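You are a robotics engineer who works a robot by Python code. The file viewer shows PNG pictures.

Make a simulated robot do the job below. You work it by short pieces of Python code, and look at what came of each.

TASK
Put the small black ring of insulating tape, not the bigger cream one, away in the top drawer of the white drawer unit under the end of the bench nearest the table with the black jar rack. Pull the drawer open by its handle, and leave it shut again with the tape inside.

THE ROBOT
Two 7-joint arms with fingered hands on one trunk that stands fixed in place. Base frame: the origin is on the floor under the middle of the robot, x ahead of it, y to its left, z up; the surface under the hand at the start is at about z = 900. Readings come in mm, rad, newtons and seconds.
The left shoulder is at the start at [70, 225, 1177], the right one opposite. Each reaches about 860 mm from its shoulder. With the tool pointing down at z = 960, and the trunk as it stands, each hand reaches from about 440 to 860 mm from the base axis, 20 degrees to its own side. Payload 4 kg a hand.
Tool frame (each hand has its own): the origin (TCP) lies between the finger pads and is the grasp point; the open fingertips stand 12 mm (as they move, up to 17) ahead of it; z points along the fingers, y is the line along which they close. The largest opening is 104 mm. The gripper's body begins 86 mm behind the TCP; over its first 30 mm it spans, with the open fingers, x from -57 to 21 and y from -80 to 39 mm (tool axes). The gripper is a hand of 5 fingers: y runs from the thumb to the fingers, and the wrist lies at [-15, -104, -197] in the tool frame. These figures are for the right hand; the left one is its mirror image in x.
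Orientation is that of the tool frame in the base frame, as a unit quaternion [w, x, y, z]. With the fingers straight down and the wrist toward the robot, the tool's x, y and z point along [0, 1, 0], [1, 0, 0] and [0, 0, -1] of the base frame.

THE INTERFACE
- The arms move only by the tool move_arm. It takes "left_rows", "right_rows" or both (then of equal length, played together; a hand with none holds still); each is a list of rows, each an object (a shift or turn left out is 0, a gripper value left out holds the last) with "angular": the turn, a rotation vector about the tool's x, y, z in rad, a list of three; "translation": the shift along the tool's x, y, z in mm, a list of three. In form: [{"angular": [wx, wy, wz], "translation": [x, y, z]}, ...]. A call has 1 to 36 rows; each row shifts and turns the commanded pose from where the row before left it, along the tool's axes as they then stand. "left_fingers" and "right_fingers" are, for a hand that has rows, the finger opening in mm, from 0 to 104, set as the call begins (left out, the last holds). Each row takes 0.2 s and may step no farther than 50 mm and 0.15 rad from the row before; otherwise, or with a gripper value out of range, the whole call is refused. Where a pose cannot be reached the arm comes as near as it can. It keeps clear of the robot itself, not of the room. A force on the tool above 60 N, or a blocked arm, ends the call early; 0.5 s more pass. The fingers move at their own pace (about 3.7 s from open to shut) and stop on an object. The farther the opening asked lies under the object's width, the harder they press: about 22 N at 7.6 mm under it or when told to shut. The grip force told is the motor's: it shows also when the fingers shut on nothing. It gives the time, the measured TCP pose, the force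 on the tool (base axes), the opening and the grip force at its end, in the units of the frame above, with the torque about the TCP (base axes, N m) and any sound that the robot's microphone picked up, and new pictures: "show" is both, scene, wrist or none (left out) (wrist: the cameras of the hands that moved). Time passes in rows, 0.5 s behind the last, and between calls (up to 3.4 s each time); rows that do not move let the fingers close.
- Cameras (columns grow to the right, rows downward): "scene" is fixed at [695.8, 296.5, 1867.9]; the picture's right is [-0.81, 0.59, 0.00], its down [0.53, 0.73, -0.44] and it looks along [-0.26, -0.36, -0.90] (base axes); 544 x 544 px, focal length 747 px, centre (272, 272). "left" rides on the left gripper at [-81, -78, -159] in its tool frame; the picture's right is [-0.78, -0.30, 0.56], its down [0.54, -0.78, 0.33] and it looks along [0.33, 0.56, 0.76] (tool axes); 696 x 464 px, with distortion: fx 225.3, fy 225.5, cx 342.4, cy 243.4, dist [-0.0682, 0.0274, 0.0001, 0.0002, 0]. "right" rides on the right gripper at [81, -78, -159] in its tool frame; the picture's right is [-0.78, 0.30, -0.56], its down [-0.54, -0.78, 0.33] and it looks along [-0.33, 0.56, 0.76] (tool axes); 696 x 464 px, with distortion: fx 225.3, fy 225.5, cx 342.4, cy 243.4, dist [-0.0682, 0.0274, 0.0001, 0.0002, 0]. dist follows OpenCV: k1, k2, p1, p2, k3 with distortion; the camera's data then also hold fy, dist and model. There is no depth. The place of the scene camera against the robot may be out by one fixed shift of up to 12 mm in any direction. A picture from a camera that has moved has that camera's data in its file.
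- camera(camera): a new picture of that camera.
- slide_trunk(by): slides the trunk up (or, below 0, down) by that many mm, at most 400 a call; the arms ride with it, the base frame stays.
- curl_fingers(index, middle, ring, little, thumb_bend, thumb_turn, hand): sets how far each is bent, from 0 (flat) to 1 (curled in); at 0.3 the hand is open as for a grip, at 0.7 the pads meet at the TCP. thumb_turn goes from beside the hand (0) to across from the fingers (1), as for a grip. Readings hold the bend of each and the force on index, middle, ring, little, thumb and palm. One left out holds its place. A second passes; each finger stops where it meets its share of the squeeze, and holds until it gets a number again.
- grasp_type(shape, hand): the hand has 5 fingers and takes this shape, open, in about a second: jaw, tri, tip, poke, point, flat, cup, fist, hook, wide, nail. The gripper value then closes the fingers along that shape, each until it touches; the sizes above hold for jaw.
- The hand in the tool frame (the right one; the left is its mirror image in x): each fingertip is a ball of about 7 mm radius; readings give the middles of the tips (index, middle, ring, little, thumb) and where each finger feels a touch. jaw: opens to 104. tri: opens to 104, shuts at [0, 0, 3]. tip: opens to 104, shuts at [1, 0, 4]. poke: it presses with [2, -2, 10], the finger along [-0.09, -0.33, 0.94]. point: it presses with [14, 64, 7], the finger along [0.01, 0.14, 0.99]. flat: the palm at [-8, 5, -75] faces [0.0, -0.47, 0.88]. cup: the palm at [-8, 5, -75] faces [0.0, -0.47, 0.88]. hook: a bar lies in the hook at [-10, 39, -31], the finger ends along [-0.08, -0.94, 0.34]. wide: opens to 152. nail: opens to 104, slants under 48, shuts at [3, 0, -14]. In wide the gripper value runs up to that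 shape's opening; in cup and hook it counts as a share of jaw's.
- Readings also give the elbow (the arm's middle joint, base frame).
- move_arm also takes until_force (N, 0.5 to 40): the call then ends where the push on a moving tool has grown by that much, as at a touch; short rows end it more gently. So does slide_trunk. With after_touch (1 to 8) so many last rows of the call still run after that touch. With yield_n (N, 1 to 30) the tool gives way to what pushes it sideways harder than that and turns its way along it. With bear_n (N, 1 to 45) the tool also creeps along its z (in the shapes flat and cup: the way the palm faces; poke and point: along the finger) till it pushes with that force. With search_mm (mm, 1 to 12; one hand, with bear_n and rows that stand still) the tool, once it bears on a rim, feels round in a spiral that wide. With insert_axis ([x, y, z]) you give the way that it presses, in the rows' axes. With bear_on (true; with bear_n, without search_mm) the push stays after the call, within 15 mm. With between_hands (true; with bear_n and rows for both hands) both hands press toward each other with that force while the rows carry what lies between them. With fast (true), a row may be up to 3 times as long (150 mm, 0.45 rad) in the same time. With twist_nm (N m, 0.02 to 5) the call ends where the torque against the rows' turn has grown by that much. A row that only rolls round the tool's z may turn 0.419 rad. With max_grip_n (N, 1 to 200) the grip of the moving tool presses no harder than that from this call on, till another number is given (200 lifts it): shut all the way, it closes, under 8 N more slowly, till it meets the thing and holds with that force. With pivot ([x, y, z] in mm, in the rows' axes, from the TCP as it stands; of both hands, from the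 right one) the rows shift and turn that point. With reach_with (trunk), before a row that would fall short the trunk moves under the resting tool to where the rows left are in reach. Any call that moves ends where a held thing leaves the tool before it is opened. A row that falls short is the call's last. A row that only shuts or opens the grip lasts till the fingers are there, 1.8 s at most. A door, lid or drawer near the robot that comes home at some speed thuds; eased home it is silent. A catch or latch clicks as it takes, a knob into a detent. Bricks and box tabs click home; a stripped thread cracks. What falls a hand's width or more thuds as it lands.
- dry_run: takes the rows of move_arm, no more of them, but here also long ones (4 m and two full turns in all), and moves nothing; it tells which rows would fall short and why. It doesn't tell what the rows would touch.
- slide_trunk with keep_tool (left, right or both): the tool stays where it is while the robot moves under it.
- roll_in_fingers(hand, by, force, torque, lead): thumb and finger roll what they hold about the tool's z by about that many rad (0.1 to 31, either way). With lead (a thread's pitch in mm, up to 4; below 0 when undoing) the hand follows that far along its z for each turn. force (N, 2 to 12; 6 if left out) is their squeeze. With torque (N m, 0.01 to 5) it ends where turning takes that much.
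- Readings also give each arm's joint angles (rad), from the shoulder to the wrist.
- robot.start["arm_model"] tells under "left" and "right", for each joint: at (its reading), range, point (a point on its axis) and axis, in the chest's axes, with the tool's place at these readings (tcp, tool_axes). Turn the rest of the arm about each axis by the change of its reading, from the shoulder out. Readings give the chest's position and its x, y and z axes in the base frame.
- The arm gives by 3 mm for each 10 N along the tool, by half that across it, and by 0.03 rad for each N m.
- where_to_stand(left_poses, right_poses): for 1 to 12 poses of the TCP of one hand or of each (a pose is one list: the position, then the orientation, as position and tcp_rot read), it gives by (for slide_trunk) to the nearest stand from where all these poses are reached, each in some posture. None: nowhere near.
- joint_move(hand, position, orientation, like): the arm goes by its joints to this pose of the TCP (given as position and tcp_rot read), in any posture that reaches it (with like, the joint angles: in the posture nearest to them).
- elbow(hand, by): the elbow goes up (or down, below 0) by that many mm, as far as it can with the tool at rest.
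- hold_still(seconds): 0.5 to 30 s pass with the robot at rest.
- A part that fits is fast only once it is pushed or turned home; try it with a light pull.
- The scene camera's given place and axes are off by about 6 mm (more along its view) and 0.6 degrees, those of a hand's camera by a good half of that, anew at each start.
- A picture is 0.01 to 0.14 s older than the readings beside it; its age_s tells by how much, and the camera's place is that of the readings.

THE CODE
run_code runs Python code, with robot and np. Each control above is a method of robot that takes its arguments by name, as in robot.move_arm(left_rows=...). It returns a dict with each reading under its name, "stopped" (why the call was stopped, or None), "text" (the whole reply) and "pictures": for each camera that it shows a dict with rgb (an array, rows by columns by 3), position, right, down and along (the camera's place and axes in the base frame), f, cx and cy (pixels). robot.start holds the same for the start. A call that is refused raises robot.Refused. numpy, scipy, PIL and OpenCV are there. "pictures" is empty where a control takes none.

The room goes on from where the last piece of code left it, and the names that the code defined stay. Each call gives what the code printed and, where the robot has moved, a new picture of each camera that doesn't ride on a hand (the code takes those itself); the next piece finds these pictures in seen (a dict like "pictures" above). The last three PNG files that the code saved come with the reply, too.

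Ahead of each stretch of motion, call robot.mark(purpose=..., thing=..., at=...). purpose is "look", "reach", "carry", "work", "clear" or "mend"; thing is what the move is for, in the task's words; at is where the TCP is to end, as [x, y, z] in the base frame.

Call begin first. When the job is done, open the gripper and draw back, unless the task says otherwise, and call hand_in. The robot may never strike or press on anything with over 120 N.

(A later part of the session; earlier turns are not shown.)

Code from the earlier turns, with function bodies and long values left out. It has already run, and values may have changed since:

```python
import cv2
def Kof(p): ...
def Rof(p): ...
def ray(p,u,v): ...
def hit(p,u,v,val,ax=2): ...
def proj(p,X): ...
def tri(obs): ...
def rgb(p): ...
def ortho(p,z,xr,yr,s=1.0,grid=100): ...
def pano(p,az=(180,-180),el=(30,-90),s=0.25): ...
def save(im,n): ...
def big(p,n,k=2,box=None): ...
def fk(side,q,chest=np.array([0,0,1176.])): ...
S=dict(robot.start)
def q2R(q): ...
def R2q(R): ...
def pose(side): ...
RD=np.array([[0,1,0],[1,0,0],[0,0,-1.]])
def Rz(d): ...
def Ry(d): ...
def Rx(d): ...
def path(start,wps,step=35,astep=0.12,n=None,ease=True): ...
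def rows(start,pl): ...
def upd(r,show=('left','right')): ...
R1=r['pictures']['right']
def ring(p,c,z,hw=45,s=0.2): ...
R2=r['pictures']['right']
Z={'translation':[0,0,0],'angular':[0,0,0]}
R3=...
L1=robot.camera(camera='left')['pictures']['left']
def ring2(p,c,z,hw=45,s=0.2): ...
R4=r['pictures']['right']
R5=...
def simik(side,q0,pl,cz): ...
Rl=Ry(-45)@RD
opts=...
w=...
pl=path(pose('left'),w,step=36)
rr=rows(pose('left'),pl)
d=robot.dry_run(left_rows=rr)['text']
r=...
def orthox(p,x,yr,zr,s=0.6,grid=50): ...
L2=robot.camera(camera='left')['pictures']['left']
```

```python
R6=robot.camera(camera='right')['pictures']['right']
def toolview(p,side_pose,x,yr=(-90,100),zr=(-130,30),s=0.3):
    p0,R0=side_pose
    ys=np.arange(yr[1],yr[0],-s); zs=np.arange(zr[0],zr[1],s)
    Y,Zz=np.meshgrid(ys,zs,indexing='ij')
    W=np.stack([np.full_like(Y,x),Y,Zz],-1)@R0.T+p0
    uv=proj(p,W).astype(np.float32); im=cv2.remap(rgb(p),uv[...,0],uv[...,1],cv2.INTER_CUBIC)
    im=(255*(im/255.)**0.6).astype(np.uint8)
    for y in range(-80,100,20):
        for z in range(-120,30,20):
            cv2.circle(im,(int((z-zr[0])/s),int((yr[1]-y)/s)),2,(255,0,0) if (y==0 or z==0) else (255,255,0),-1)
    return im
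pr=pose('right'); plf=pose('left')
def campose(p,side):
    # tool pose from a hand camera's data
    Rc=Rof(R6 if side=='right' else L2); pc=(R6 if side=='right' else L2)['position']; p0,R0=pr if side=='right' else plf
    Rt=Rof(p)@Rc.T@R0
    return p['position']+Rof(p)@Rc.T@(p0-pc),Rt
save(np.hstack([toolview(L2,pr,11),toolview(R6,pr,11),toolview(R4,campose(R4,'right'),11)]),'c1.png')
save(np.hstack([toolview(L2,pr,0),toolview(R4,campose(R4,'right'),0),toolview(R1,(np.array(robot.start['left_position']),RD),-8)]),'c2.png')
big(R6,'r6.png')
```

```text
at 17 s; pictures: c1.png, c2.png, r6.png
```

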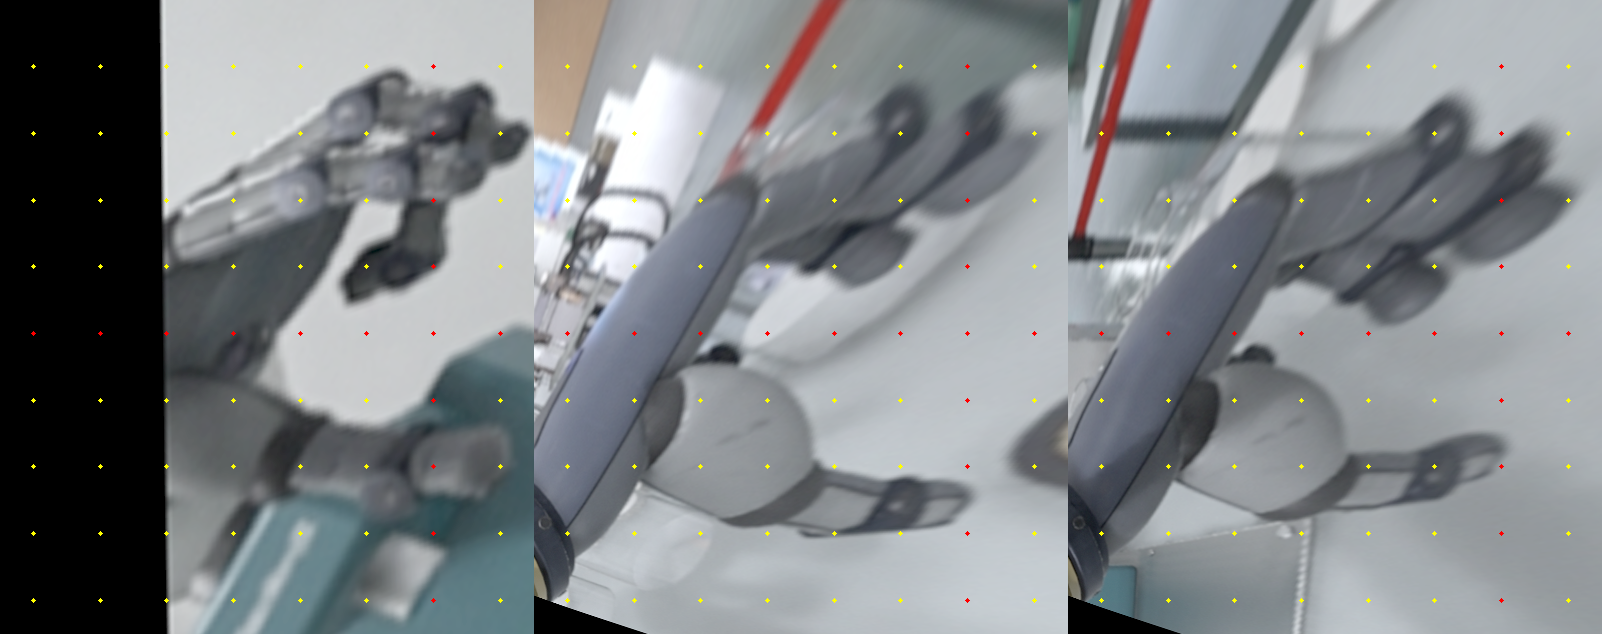

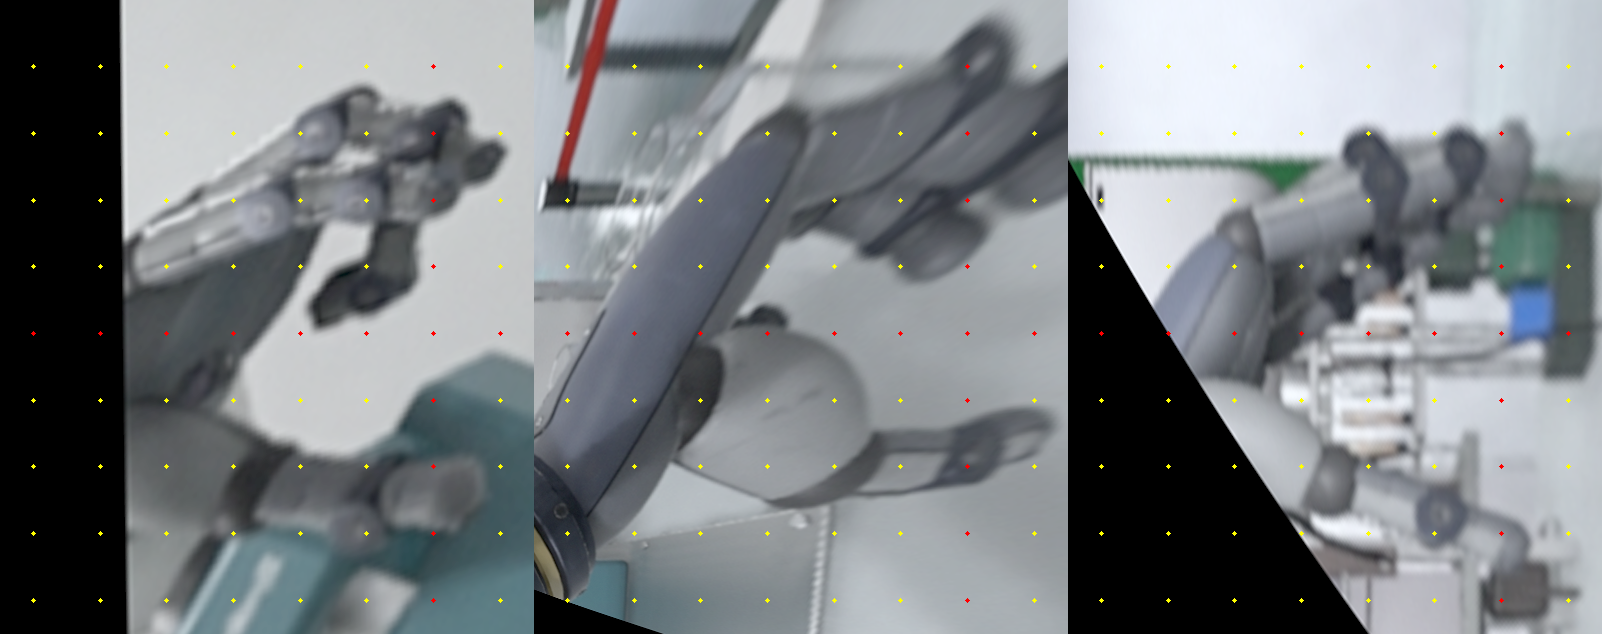

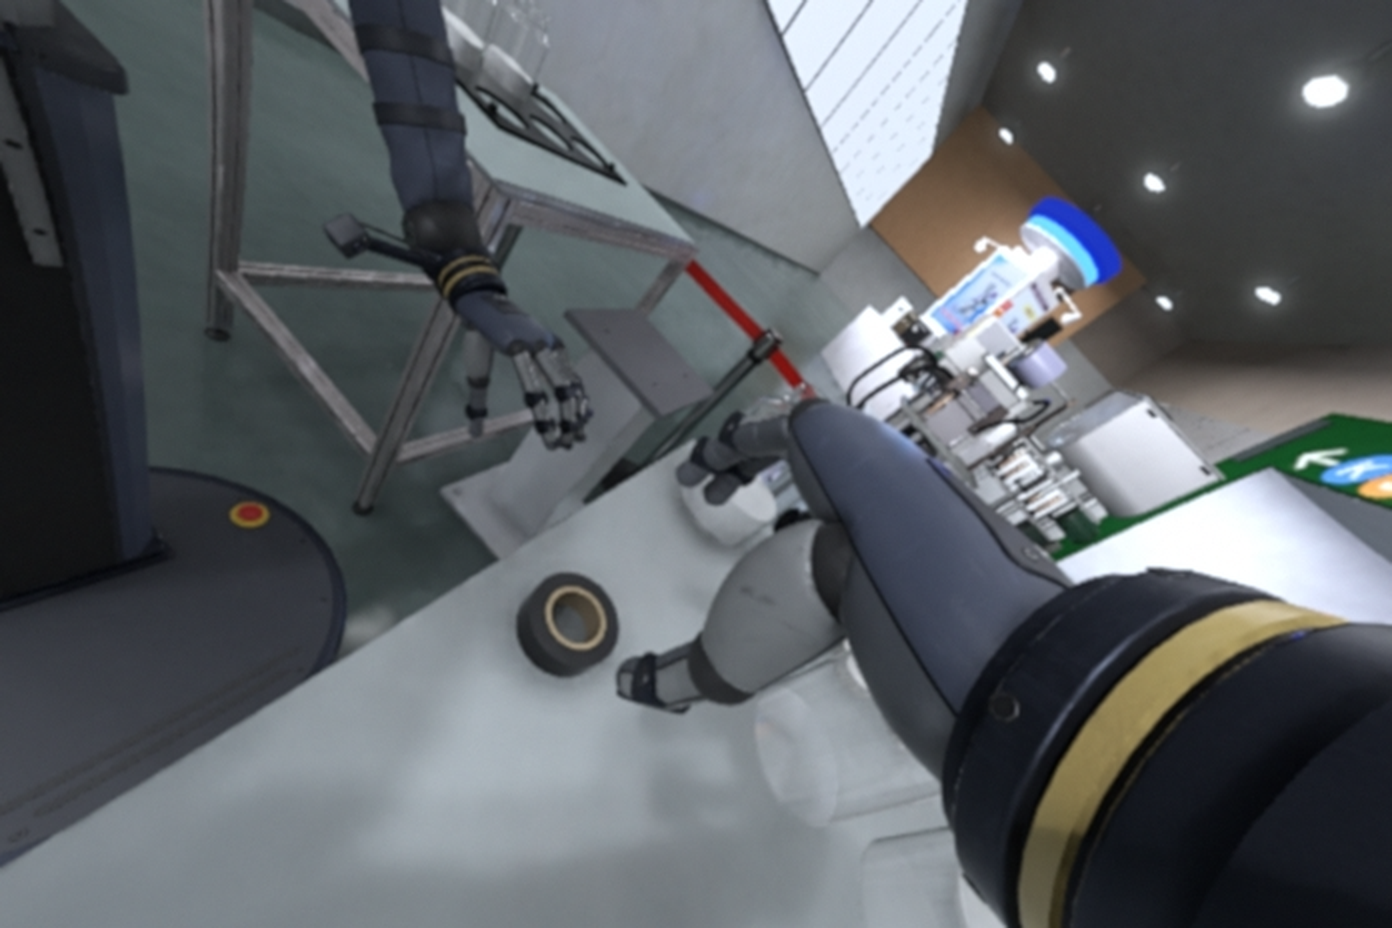

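```python
SC2=seen['scene'] if 'scene' in seen else robot.camera(camera='scene')['pictures']['scene']
print('col front-left foot',tri([(SC2,484,343),(R6,87,275),(R1,76,213)]))
for uv in [(432,287),(484,343),(523,315),(443,286),(483,331)]: print(np.round(hit(SC2,*uv,290)))
def Rleft(th,yaw): return Ry(-(90-th))@RD@Ry(-yaw)
print(np.round(Rleft(45,20)@[15,-104,-197]),np.round(Rleft(45,20)@[-81,-78,-159]))
for th0,th1,y0,y1 in [(40,40,0,0),(45,45,18,18),(42,60,15,15),(42,68,15,15),(42,70,10,10),(42,75,0,0)]:
    Ra=Rleft(th0,y0); g=np.array([353,72,793.])
    pl=path(pose('left'),[(g-50*Ra[:,2],Ra),(g,Ra)],step=48,ease=False)
    n0=len(pl)
    pl+=path((g,Ra),[(g-[200,0,0],Rleft(th1,y1))],n=10,ease=False)
    print(th0,th1,y0,y1,n0,robot.dry_run(left_rows=rows(pose('left'),pl))['text'].split('\n')[0])
```

```text
col front-left foot (array([-49.47147789,  88.54705821, 279.79837669]), [2.390719695087041, 4.686384280067033, 3.068537602431277])
[-40. -83. 290.]
[-42.  90. 290.]
[-161.   92.  290.]
[-62. -70. 290.]
[-60.  68. 290.]
[-201.   81.   54.] [-180.  -22.   70.]
40 40 0 0 5 left hand would fall short: row 13, 14, 15 (row 13: the arm would meet the robot's body; short by 6.0 mm and 0.0 rad; no clear posture reaches the last pose from here; it does with the tool turned by [-0.122, 0.192, -0.14] rad about the base axes; with reach_with the robot looks for a place from which the rows are in reach)
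45 45 18 18 5 every row is in reach
42 60 15 15 5 every row is in reach
42 68 15 15 5 every row is in reach
42 70 10 10 5 every row is in reach
42 75 0 0 5 every row is in reach
at 17 s; pictures: scene
```

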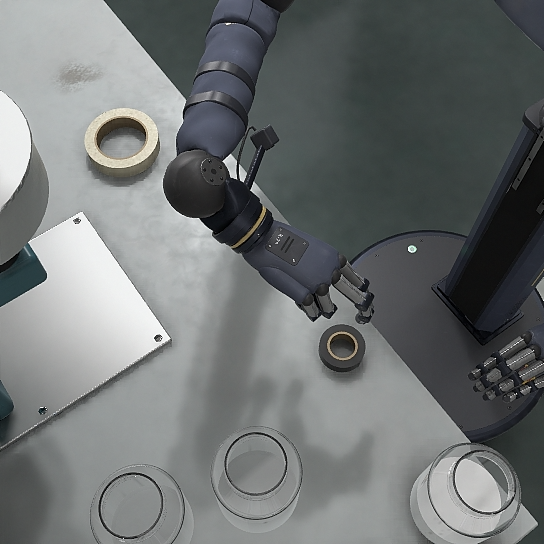

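```python
TH,YW=42,16
Rg=Rleft(TH,YW); ap=Rleft(TH,0)[:,2]
bar=np.array([349,70,795.])
robot.mark(purpose="reach",thing="handle of the top drawer",at=[353,70,792])
pl=path(pose('left'),[(np.array([275,115,838.]),Rleft(43,13)),(bar-42*ap,Rg)],n=12)
r=upd(robot.move_arm(left_rows=rows(pose('left'),pl),left_fingers=32,show="wrist"),('left',))
L3=robot.camera(camera='left')['pictures']['left']; big(L3,'l3.png')
save(np.vstack([orthox(p,350,(-100,220),(620,880),0.5) for p in (L2,L3)]),'c1.png')
```

```text
t 20.1 stopped None {} chest [0.6, -0.1, 1429.2]
   left position [317.2, 68.3, 825.0]
   left tcp_rot [0.373, 0.682, 0.598, 0.193]
   left wrist_force [0.5, 0.6, 0.2]
   left wrist_torque [0.02, 0.03, -0.02]
   left gripper_width 33.2
   left grasp_force 0.2
   left finger forces [0.0, 0.0, 0.1, 0.0, 0.0, 0.1]
   left fingertips [[-6.5, 23.1, 3.7], [11.2, 24.2, 4.0], [27.1, 23.8, 1.5], [42.1, 26.2, -11.8], [0.5, -24.4, 3.3]]
   left joint angles [-0.449, -0.023, -0.267, 1.108, 0.019, 0.82, 0.037]
   left elbow [-58.1, 211.3, 1124.9]
at 20 s; pictures: scene, l3.png, c1.png
```

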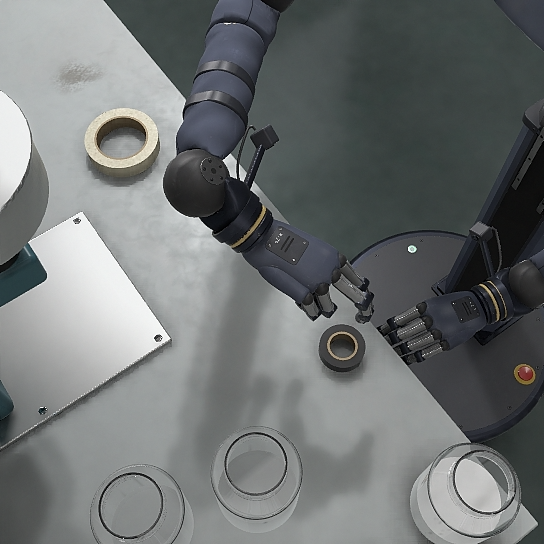

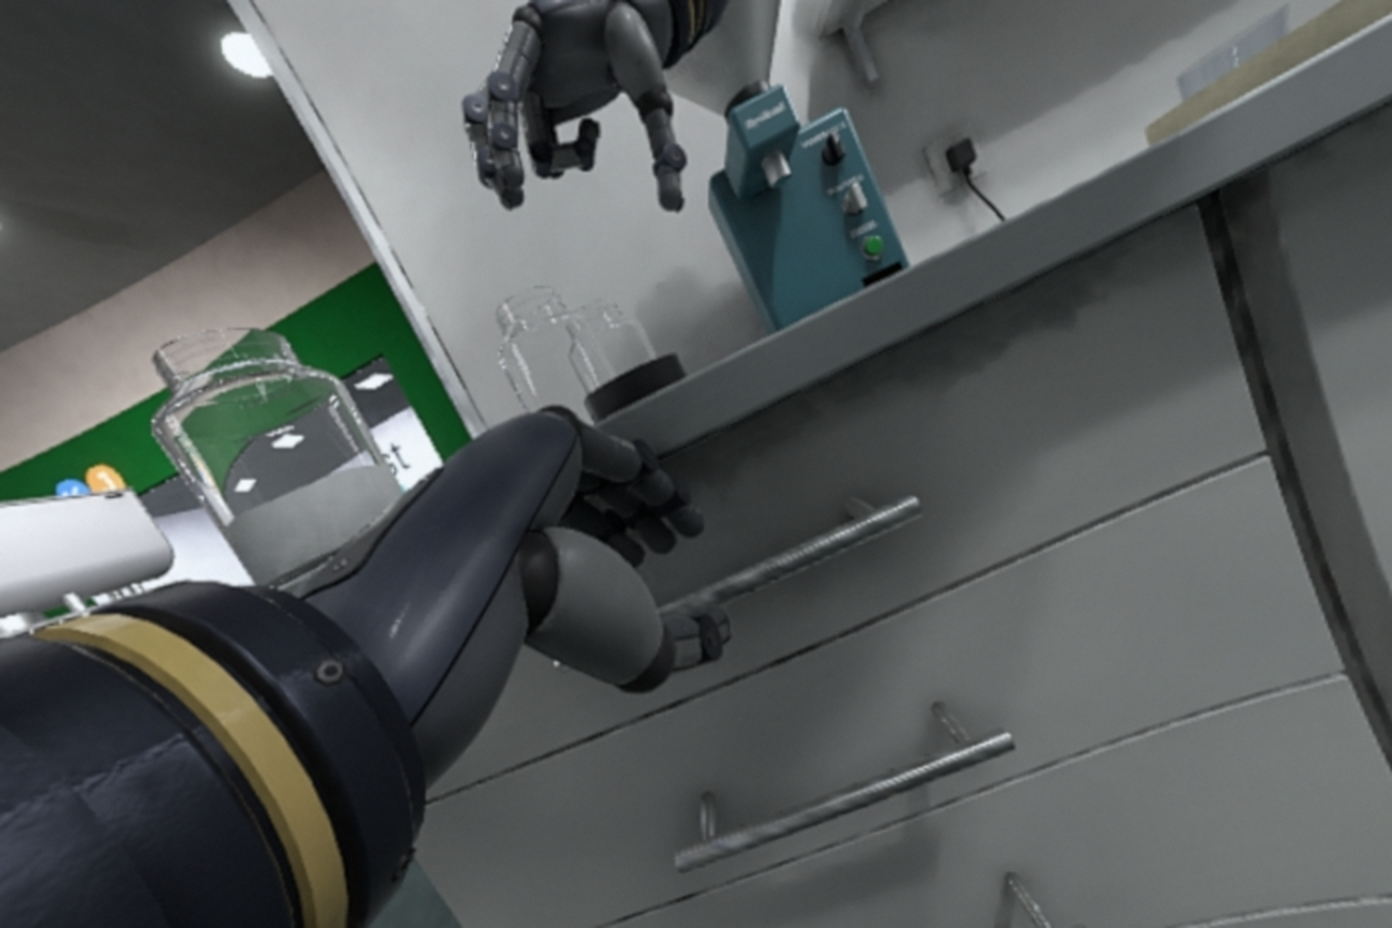

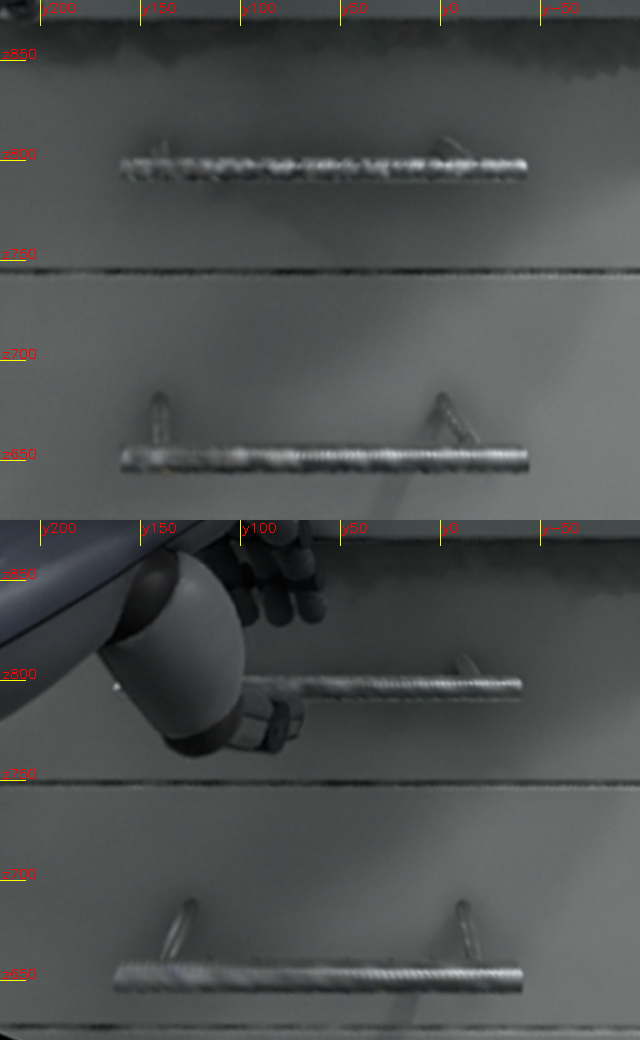

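```python
print(L3['position'])
def X350(p,c,r,off): return proj(p,[350,220-c*0.5,880-(r-off)*0.5])
for nm,a,b in [('top right end',(527,170),(521,688)),('2nd right',(528,459),(522,977)),('2nd left',(121,459),(115,977)),('post2 L foot',(160,401),(191,907)),('post2 R foot',(443,401),(463,908))]:
    print(nm,tri([(L2,*X350(L2,*a,0)),(L3,*X350(L3,*b,520))]))
p0,R0=pose('left')
im=cv2.resize(rgb(L3),None,fx=6,fy=6,interpolation=cv2.INTER_CUBIC); im=(255*(im/255.)**0.6).astype(np.uint8)
def drawtips(im,p,side,k):
    p0,R0=pose(side)
    for t in S[side+'_fingertips']:
        X=p0+R0@np.array(t); u=proj(p,X); cv2.circle(im,(int((u[0]+.5)*k),int((u[1]+.5)*k)),int(7*p['f']/np.linalg.norm(X-p['position'])*k),(255,0,0),1)
drawtips(im,L3,'left',6); drawtips(im,L3,'right',6)
save(im[1200:2150,1600:2900],'c1.png'); save(im[0:800,1300:2300],'c2.png')
print('drawer right end',hit(L3,634,227,383,0))
```

```text
[136.2  34.7 883.4]
top right end (array([341.76839265, -37.75019758, 798.68853092]), [0.6213913386087015, 0.6213913386085707])
2nd right (array([344.57692374, -39.61084223, 656.23177177]), [0.8479543970335193, 0.8479543970336212])
2nd left (array([344.95661612, 159.51045479, 655.88084858]), [0.784325833712155, 0.7843258337121766])
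post2 L foot (array([385.07245924, 139.18723957, 653.37521213]), [0.6360826693695648, 0.6360826693694938])
post2 R foot (array([384.72032179, -19.20100252, 653.38438207]), [0.43412320973756857, 0.4341232097376825])
drawer right end [ 383.         -232.183737    725.96860848]
at 20 s; pictures: c1.png, c2.png
```

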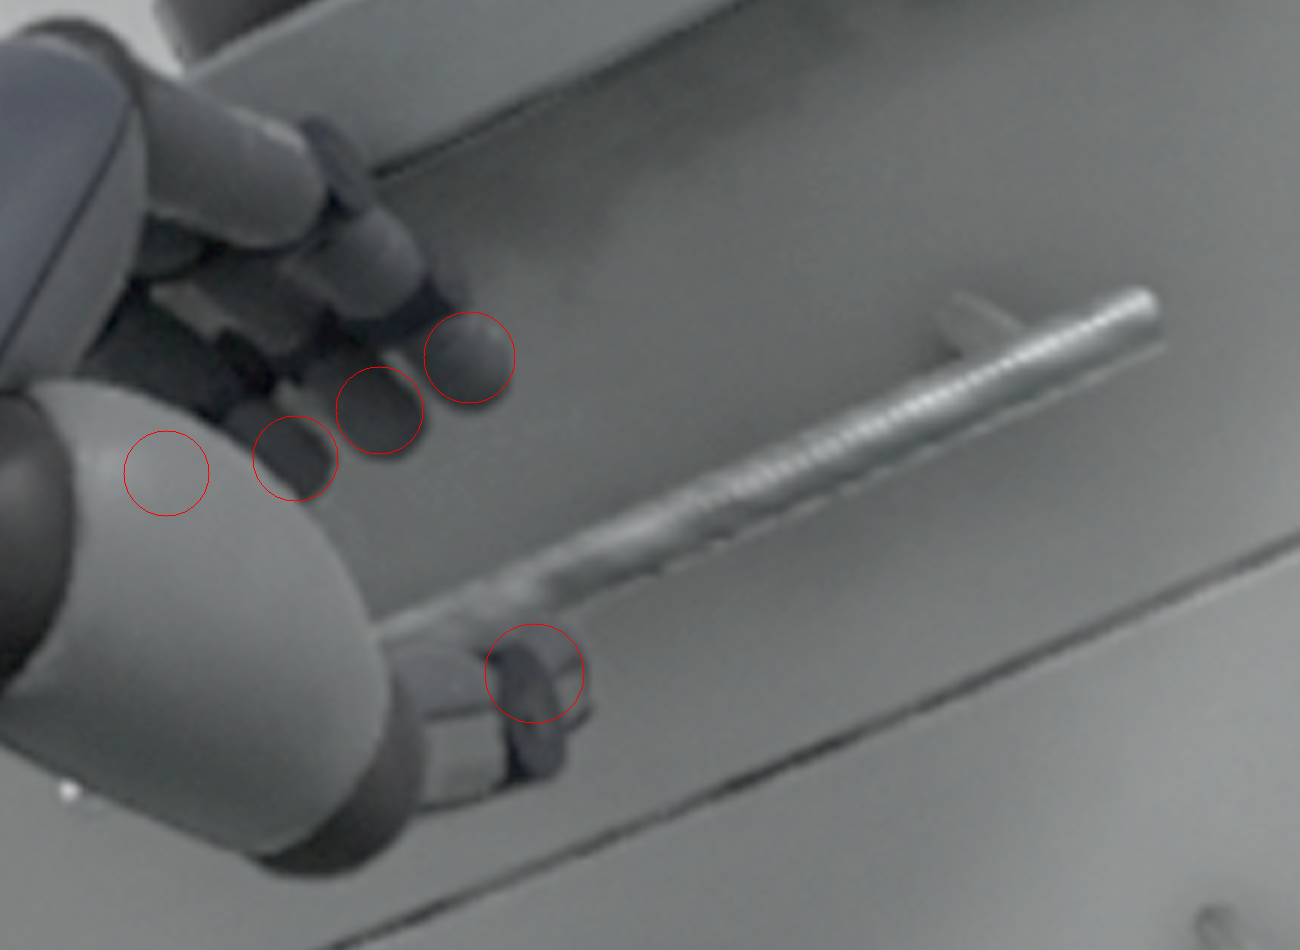

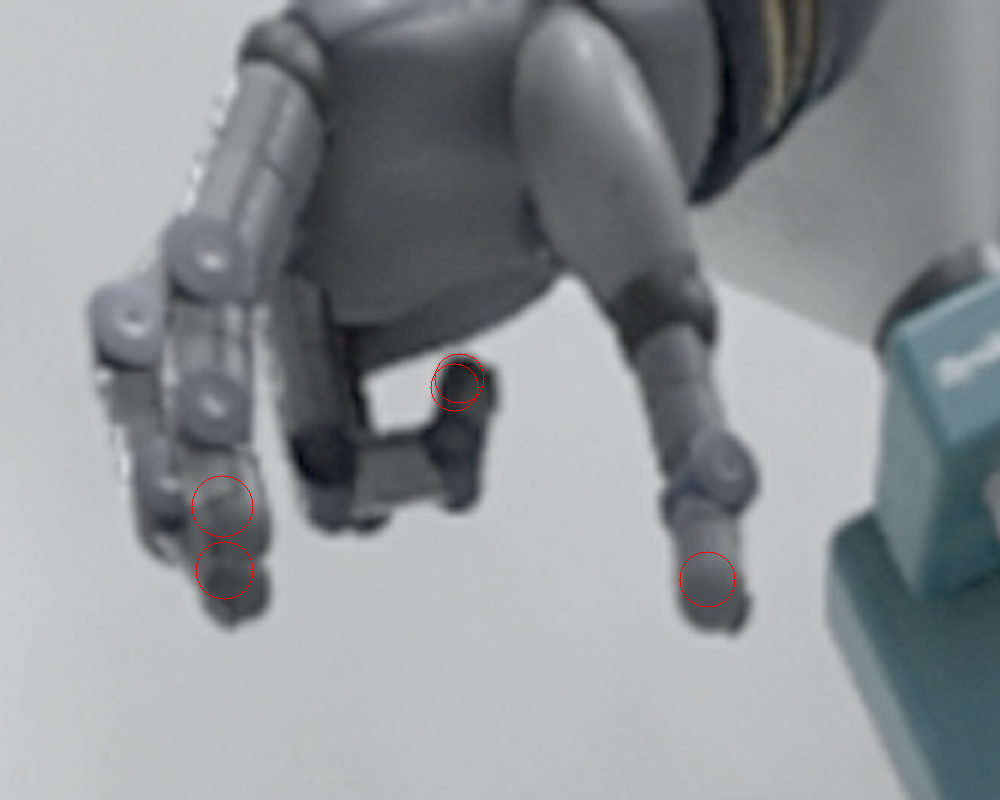

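```python
bar=np.array([344,70,798.5]); g=bar+5*ap
robot.mark(purpose="reach",thing="handle of the top drawer",at=g.round().tolist())
pl=path(pose('left'),[(g,Rg)],n=5)
r=upd(robot.move_arm(left_rows=rows(pose('left'),pl),show="wrist"),('left',))
def gam(p,n,box,k=4,g=0.65):
    im=cv2.resize(rgb(p)[box[1]:box[3],box[0]:box[2]],None,fx=k,fy=k,interpolation=cv2.INTER_CUBIC); save((255*(im/255.)**g).astype(np.uint8),n)
gam(r['pictures']['left'],'l4.png',(230,170,500,380))
if r['stopped'] is None and max(r['left_finger forces'])<2:
    r=upd(robot.move_arm(left_rows=[Z],left_fingers=0,show="wrist"),('left',)); print([l for l in r['text'].split('\n') if 'touch' in l])
    gam(r['pictures']['left'],'l5.png',(230,170,500,380))
```

```text
t 21.4 stopped None {} chest [-0.1, -0.3, 1427.1]
   left position [349.4, 71.9, 795.3]
   left tcp_rot [0.375, 0.678, 0.601, 0.197]
   left wrist_force [-0.2, 0.3, -0.9]
   left wrist_torque [0.01, 0.01, -0.01]
   left gripper_width 33.2
   left grasp_force 0.0
   left finger forces [0.1, 0.1, 0.1, 0.1, 0.0, 0.1]
   left fingertips [[-6.5, 23.1, 3.7], [11.2, 24.2, 4.0], [27.1, 23.8, 1.5], [42.1, 26.2, -11.8], [0.5, -24.4, 3.3]]
   left joint angles [-0.281, -0.021, -0.311, 0.864, 0.101, 0.916, 0.026]
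   left elbow [-3.0, 214.2, 1108.0]
t 23.5 stopped None {} chest [2.2, 0.2, 1428.6]
   left position [351.5, 70.4, 793.9]
   left tcp_rot [0.373, 0.68, 0.6, 0.197]
   left wrist_force [5.7, 0.0, 0.1]
   left wrist_torque [0.09, -0.02, -0.17]
   left gripper_width 4.4
   left grasp_force 22.4
   left finger forces [8.4, 4.3, 2.3, 2.8, 17.1, 0.1]
   left fingertips [[-3.8, 8.7, 3.4], [10.0, 5.2, 3.7], [26.8, 4.9, -0.2], [43.1, 10.4, -12.4], [-0.2, -8.4, 1.6]]
   left joint angles [-0.276, -0.021, -0.311, 0.86, 0.099, 0.913, 0.023]
   left elbow [0.5, 213.4, 1106.2]
['left_touch: [[-6.2, 6.0, 1.3], [8.7, 4.2, -1.0], [25.7, 5.8, -5.9], [43.6, 5.5, -13.5], [-0.9, -5.3, -1.7]]']
at 24 s; pictures: scene, l4.png, l5.png
```

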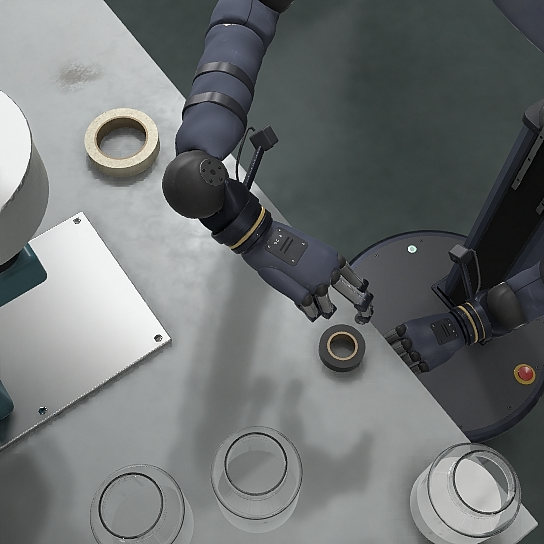

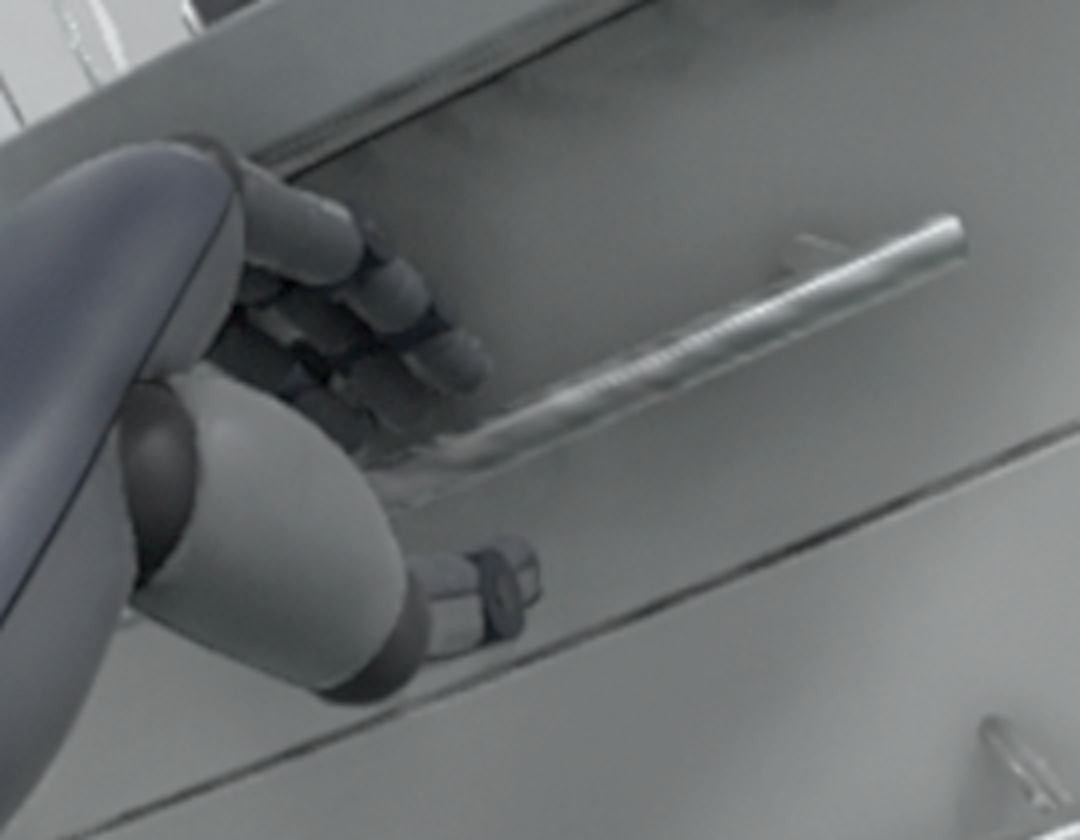

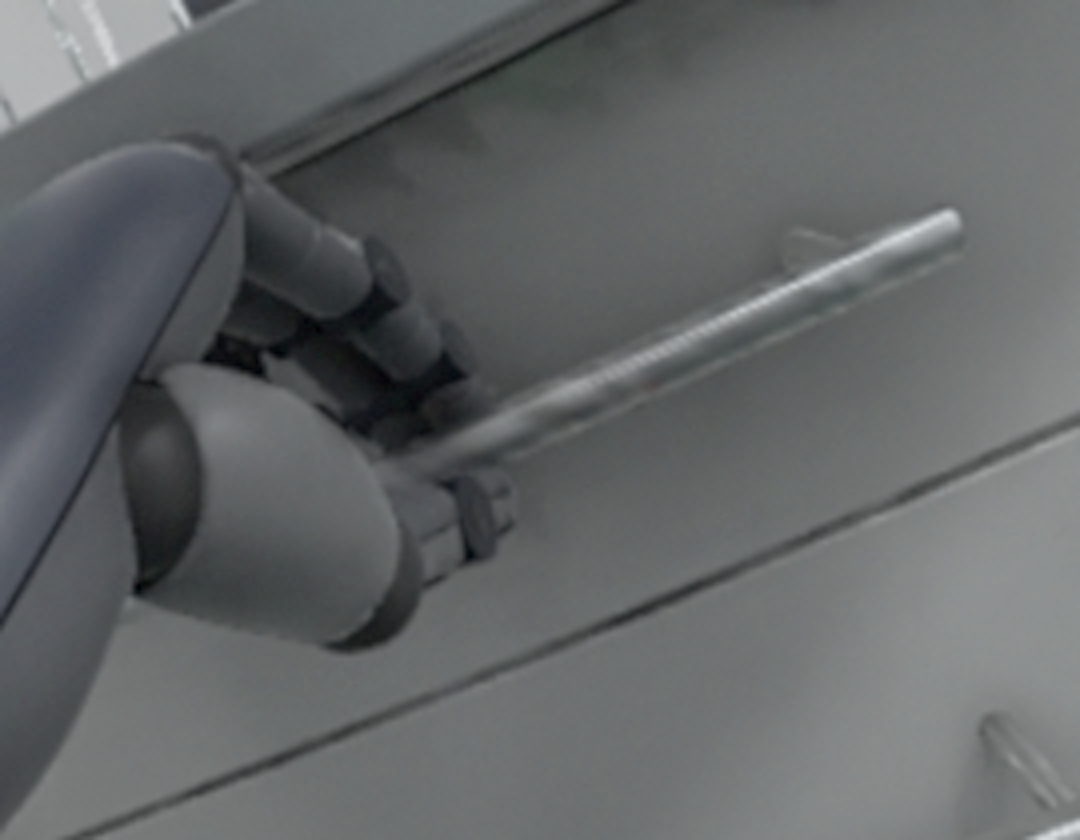

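```python
robot.mark(purpose="work",thing="top drawer, by its handle",at=[170,70,795])
steps=np.array([3,6,10,14,17,18,18,18,18,18,16,12,8,4.]); print(steps.sum())
pL,RL=pose('left')
pll=[(pL-[d,0,0],RL) for d in np.cumsum(steps)]
R90=Rz(90)@RD
plr=path(pose('right'),[(np.array([408.5,66,950.]),R90)],n=len(steps))
kw=dict(left_rows=rows(pose('left'),pll),right_rows=rows(pose('right'),plr))
d=robot.dry_run(**kw)['text']; print(d)
if d.startswith('every row'):
    r=upd(robot.move_arm(**kw,show="wrist")); print([l for l in r['text'].split('\n') if 'touch' in l])
    L6=r['pictures']['left']; R7=robot.camera(camera='right')['pictures']['right']; big(L6,'l6.png'); big(R7,'r7.png')
im=cv2.resize(rgb(R3),None,fx=8,fy=8,interpolation=cv2.INTER_CUBIC); im=(255*(im/255.)**0.6).astype(np.uint8)
p0,R0=campose(R3,'right')
for t in [[8.1,34.5,4.2],[-8.9,33.7,3.6],[-0.1,-36.3,3.5]]:
    X=p0+R0@np.array(t); u=proj(R3,X); cv2.circle(im,(int((u[0]+.5)*8),int((u[1]+.5)*8)),int(7*225/np.linalg.norm(X-R3['position'])*8),(255,0,0),1)
im2=cv2.resize(rgb(R2),None,fx=8,fy=8,interpolation=cv2.INTER_CUBIC); im2=(255*(im2/255.)**0.6).astype(np.uint8)
p0,R0=campose(R2,'right')
for t in [[8.7,47.1,3.7],[-9.2,47.2,4.0],[-0.3,-48.1,3.0]]:
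    X=p0+R0@np.array(t); u=proj(R2,X); cv2.circle(im2,(int((u[0]+.5)*8),int((u[1]+.5)*8)),int(7*225/np.linalg.norm(X-R2['position'])*8),(255,0,0),1)
save(np.hstack([im2[1700:2900,2320:3040],im[1700:2900,2320:3040]]),'c1.png')
```

```text
180.0
every row is in reach
left fingertips at the last pose, as now bent (base frame): [[177.0, 66.0, 800.0], [178.0, 80.0, 795.0], [178.0, 98.0, 793.0], [176.0, 116.0, 802.0], [164.0, 71.0, 787.0]]
right fingertips at the last pose, as now bent (base frame): [[398.0, 112.0, 946.0], [415.0, 113.0, 946.0], [433.0, 59.0, 1006.0], [445.0, 57.0, 1013.0], [408.0, 18.0, 948.0]]
t 26.8 stopped None {} chest [1.7, 0.6, 1428.8]
   left position [170.5, 70.1, 792.7]
   left tcp_rot [0.375, 0.68, 0.598, 0.196]
   left wrist_force [3.7, -0.7, 0.2]
   left wrist_torque [0.06, -0.02, -0.16]
   left gripper_width 3.9
   left grasp_force 22.0
   left finger forces [9.7, 4.0, 1.6, 3.0, 17.2, 0.0]
   left fingertips [[-6.0, 9.5, 4.2], [9.8, 4.4, 3.5], [27.5, 4.7, 0.4], [43.1, 11.0, -12.0], [-0.9, -7.7, 1.8]]
   left joint angles [-0.548, -0.017, -0.335, 0.799, 0.072, 1.237, -0.023]
   left elbow [-87.2, 213.3, 1139.4]
   right position [407.8, 64.8, 949.6]
   right tcp_rot [-0.001, -0.001, 1.0, -0.002]
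   right wrist_force [-0.4, -0.8, 0.3]
   right wrist_torque [0.0, 0.0, 0.02]
   right gripper_width 78.6
   right grasp_force 0.1
   right finger forces [0.0, 0.0, 0.0, 0.0, 0.0, 0.1]
   right fingertips [[9.5, 47.5, 4.3], [-8.0, 47.4, 4.5], [-25.8, -7.0, -54.6], [-37.8, -8.7, -61.5], [-0.1, -47.9, 2.7]]
   right joint angles [0.564, 0.271, -1.101, 1.538, 0.991, -1.051, -0.654]
   right elbow [248.0, -296.4, 1157.8]
['left_touch: [[-6.0, 6.0, 0.5], [8.7, 4.1, -1.8], [27.1, 4.4, -7.9], [42.6, 7.0, -13.4], [-1.3, -4.0, -2.1]]']
at 27 s; pictures: scene, l6.png, r7.png, c1.png
```

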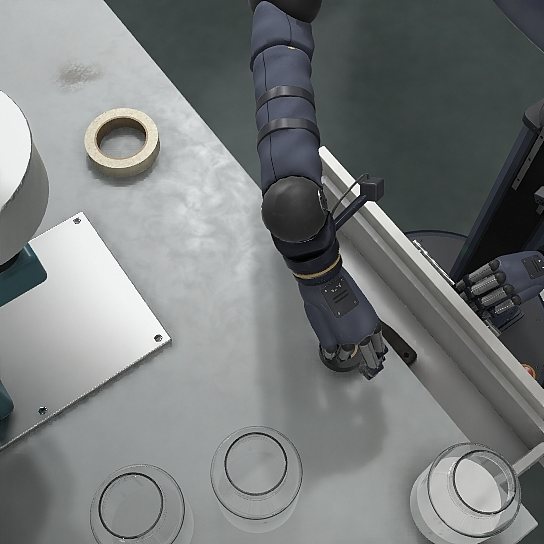

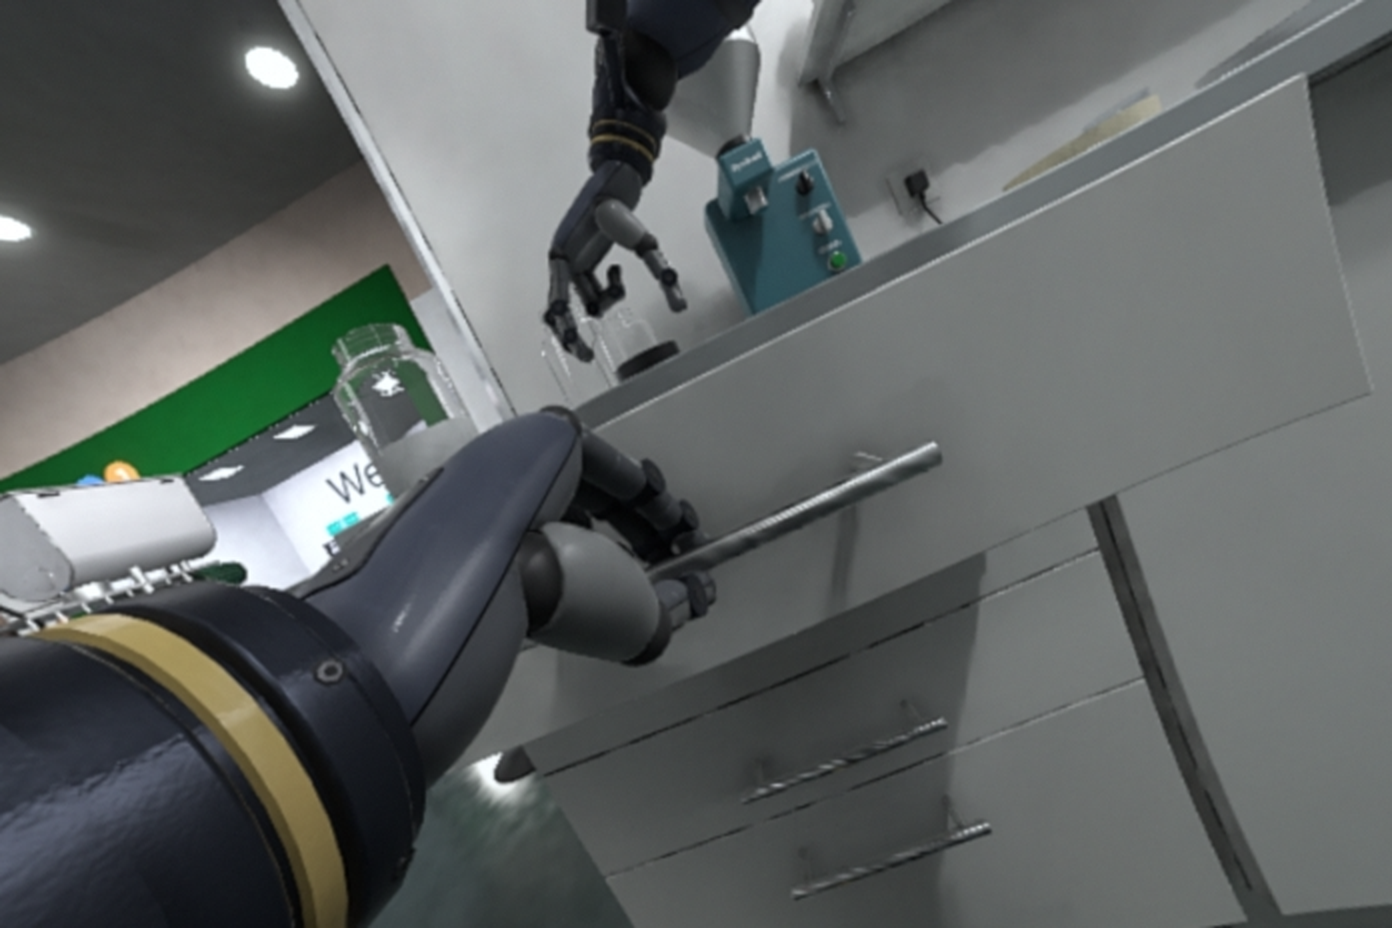

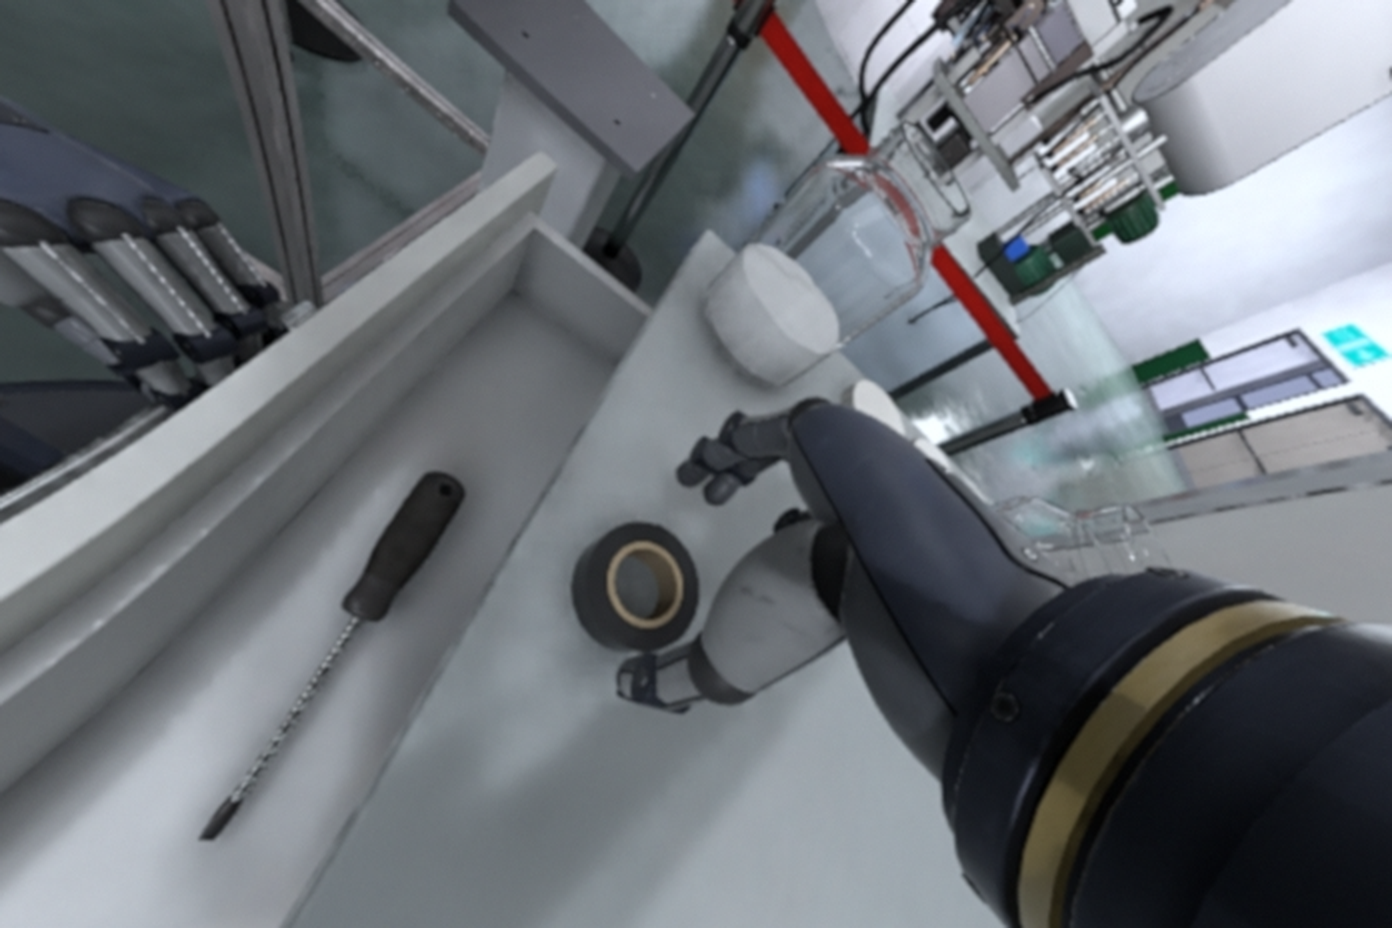

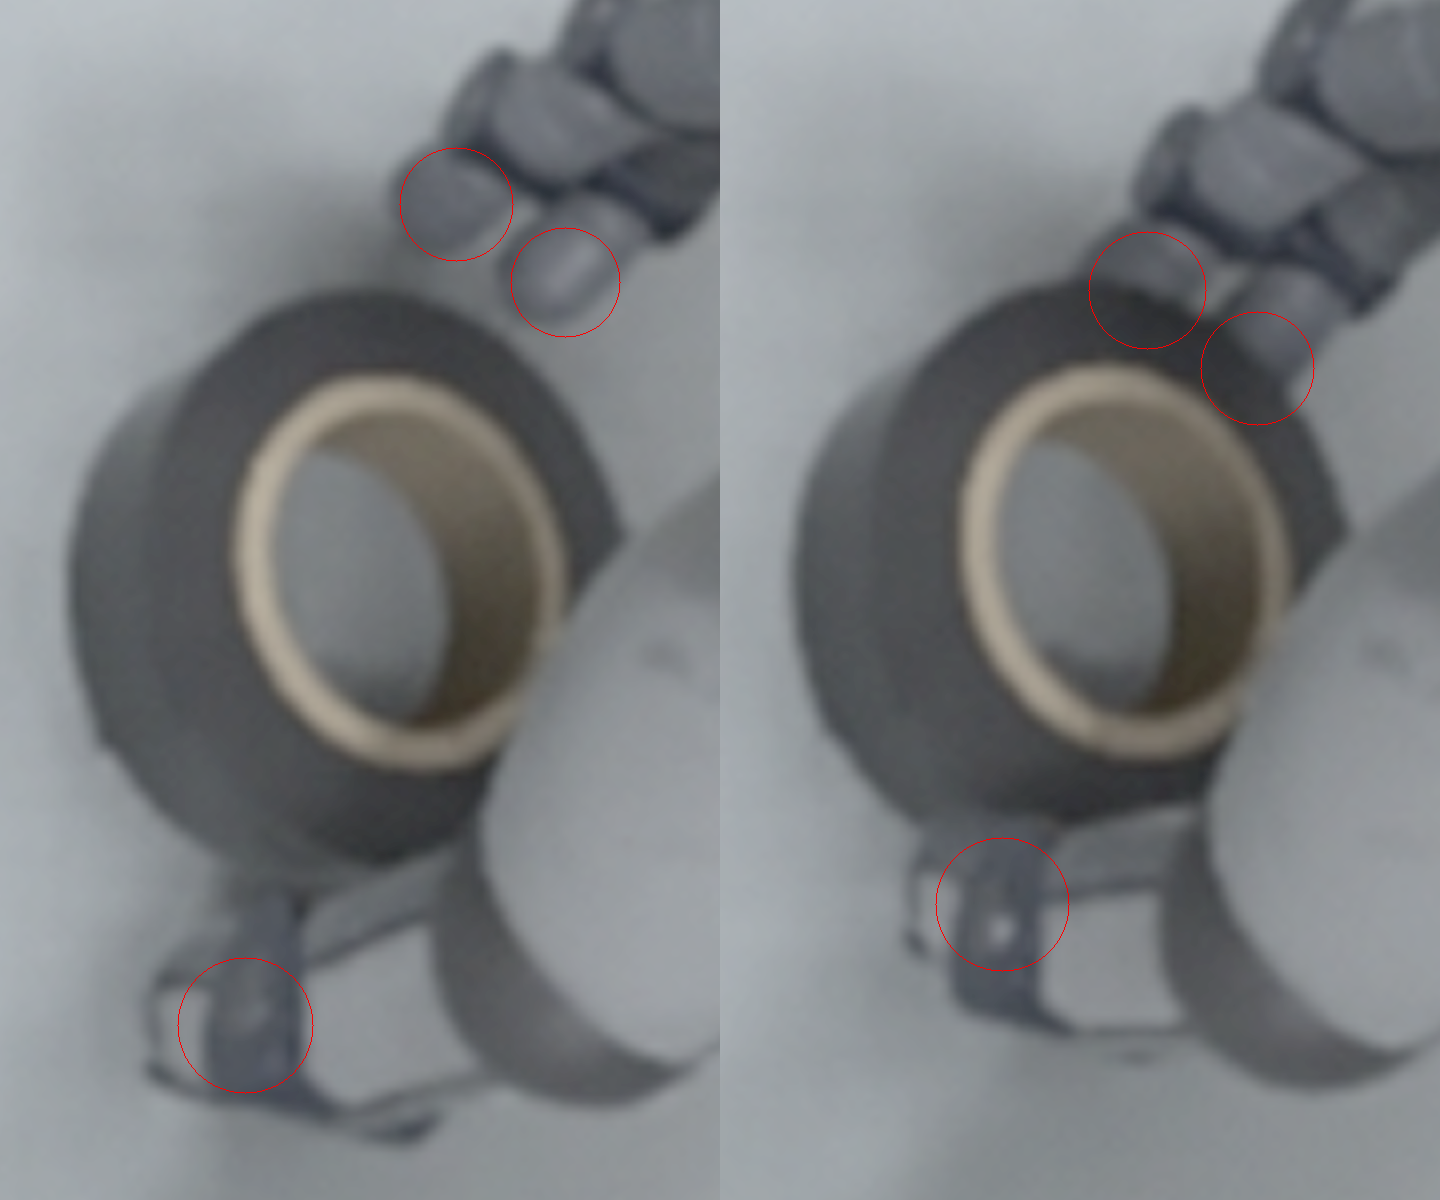

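```python
SC3=seen['scene']
big(SC3,'c1.png',4,(290,130,544,490))
print('hole',tri([(SC3,407,355),(R7,222,245)]))
print('box top corner',tri([(SC3,531,449),(R7,266,112)]))
for z in (740,750,760,770):
    print(z,'floor corner',np.round(hit(R7,257.5,145,z)),'floor edge',np.round(hit(R7,0,398,z)),np.round(hit(R7,150,250,z)),'tip',np.round(hit(R7,104,419,z+2)),'handle end',np.round(hit(R7,224,238,z+13)))
print('front top',[np.round(hit(R7,u/2,v/2,867)).tolist() for u,v in [(0,527),(0,600),(540,152),(557,165)]])
ims=[]
for p in [R5,R7]:
    im,c,rad=ring2(p,(409,65),917); print(c,rad); ims.append(im)
save(np.vstack([ortho(R7,750,(150,450),(-300,400),0.6,50),ortho(SC3,750,(100,400),(-300,400),0.6,50)]),'c2.png')
save(orthox(L6,408,(-20,150),(880,1000),0.2,10),'c3.png')
```

```text
hole (array([300.74221251, 101.65629829, 792.12573075]), [0.2795306773951799, 0.27953067739525694])
box top corner (array([248.08923268, 315.3905491 , 830.12635526]), [16.014814783356815, 16.01481478335691])
740 floor corner [235. 336. 740.] floor edge [231. -98. 740.] [227.  65. 740.] tip [ 307. -102.  742.] handle end [294. 127. 753.]
750 floor corner [238. 327. 750.] floor edge [233. -96. 750.] [229.  63. 750.] tip [ 307. -100.  752.] handle end [295. 123. 763.]
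760 floor corner [240. 318. 760.] floor edge [236. -93. 760.] [232.  61. 760.] tip [308. -97. 762.] handle end [295. 119. 773.]
770 floor corner [243. 308. 770.] floor edge [238. -91. 770.] [235.  58. 770.] tip [308. -95. 772.] handle end [296. 115. 783.]
front top [[207.0, -9.0, 867.0], [223.0, -27.0, 867.0], [209.0, 354.0, 867.0], [224.0, 356.0, 867.0]]
[408.04240397  66.9288982 ] 19.000299385362222
[408.82242684  66.29631256] 18.964635345863122
at 27 s; pictures: c1.png, c2.png, c3.png
```

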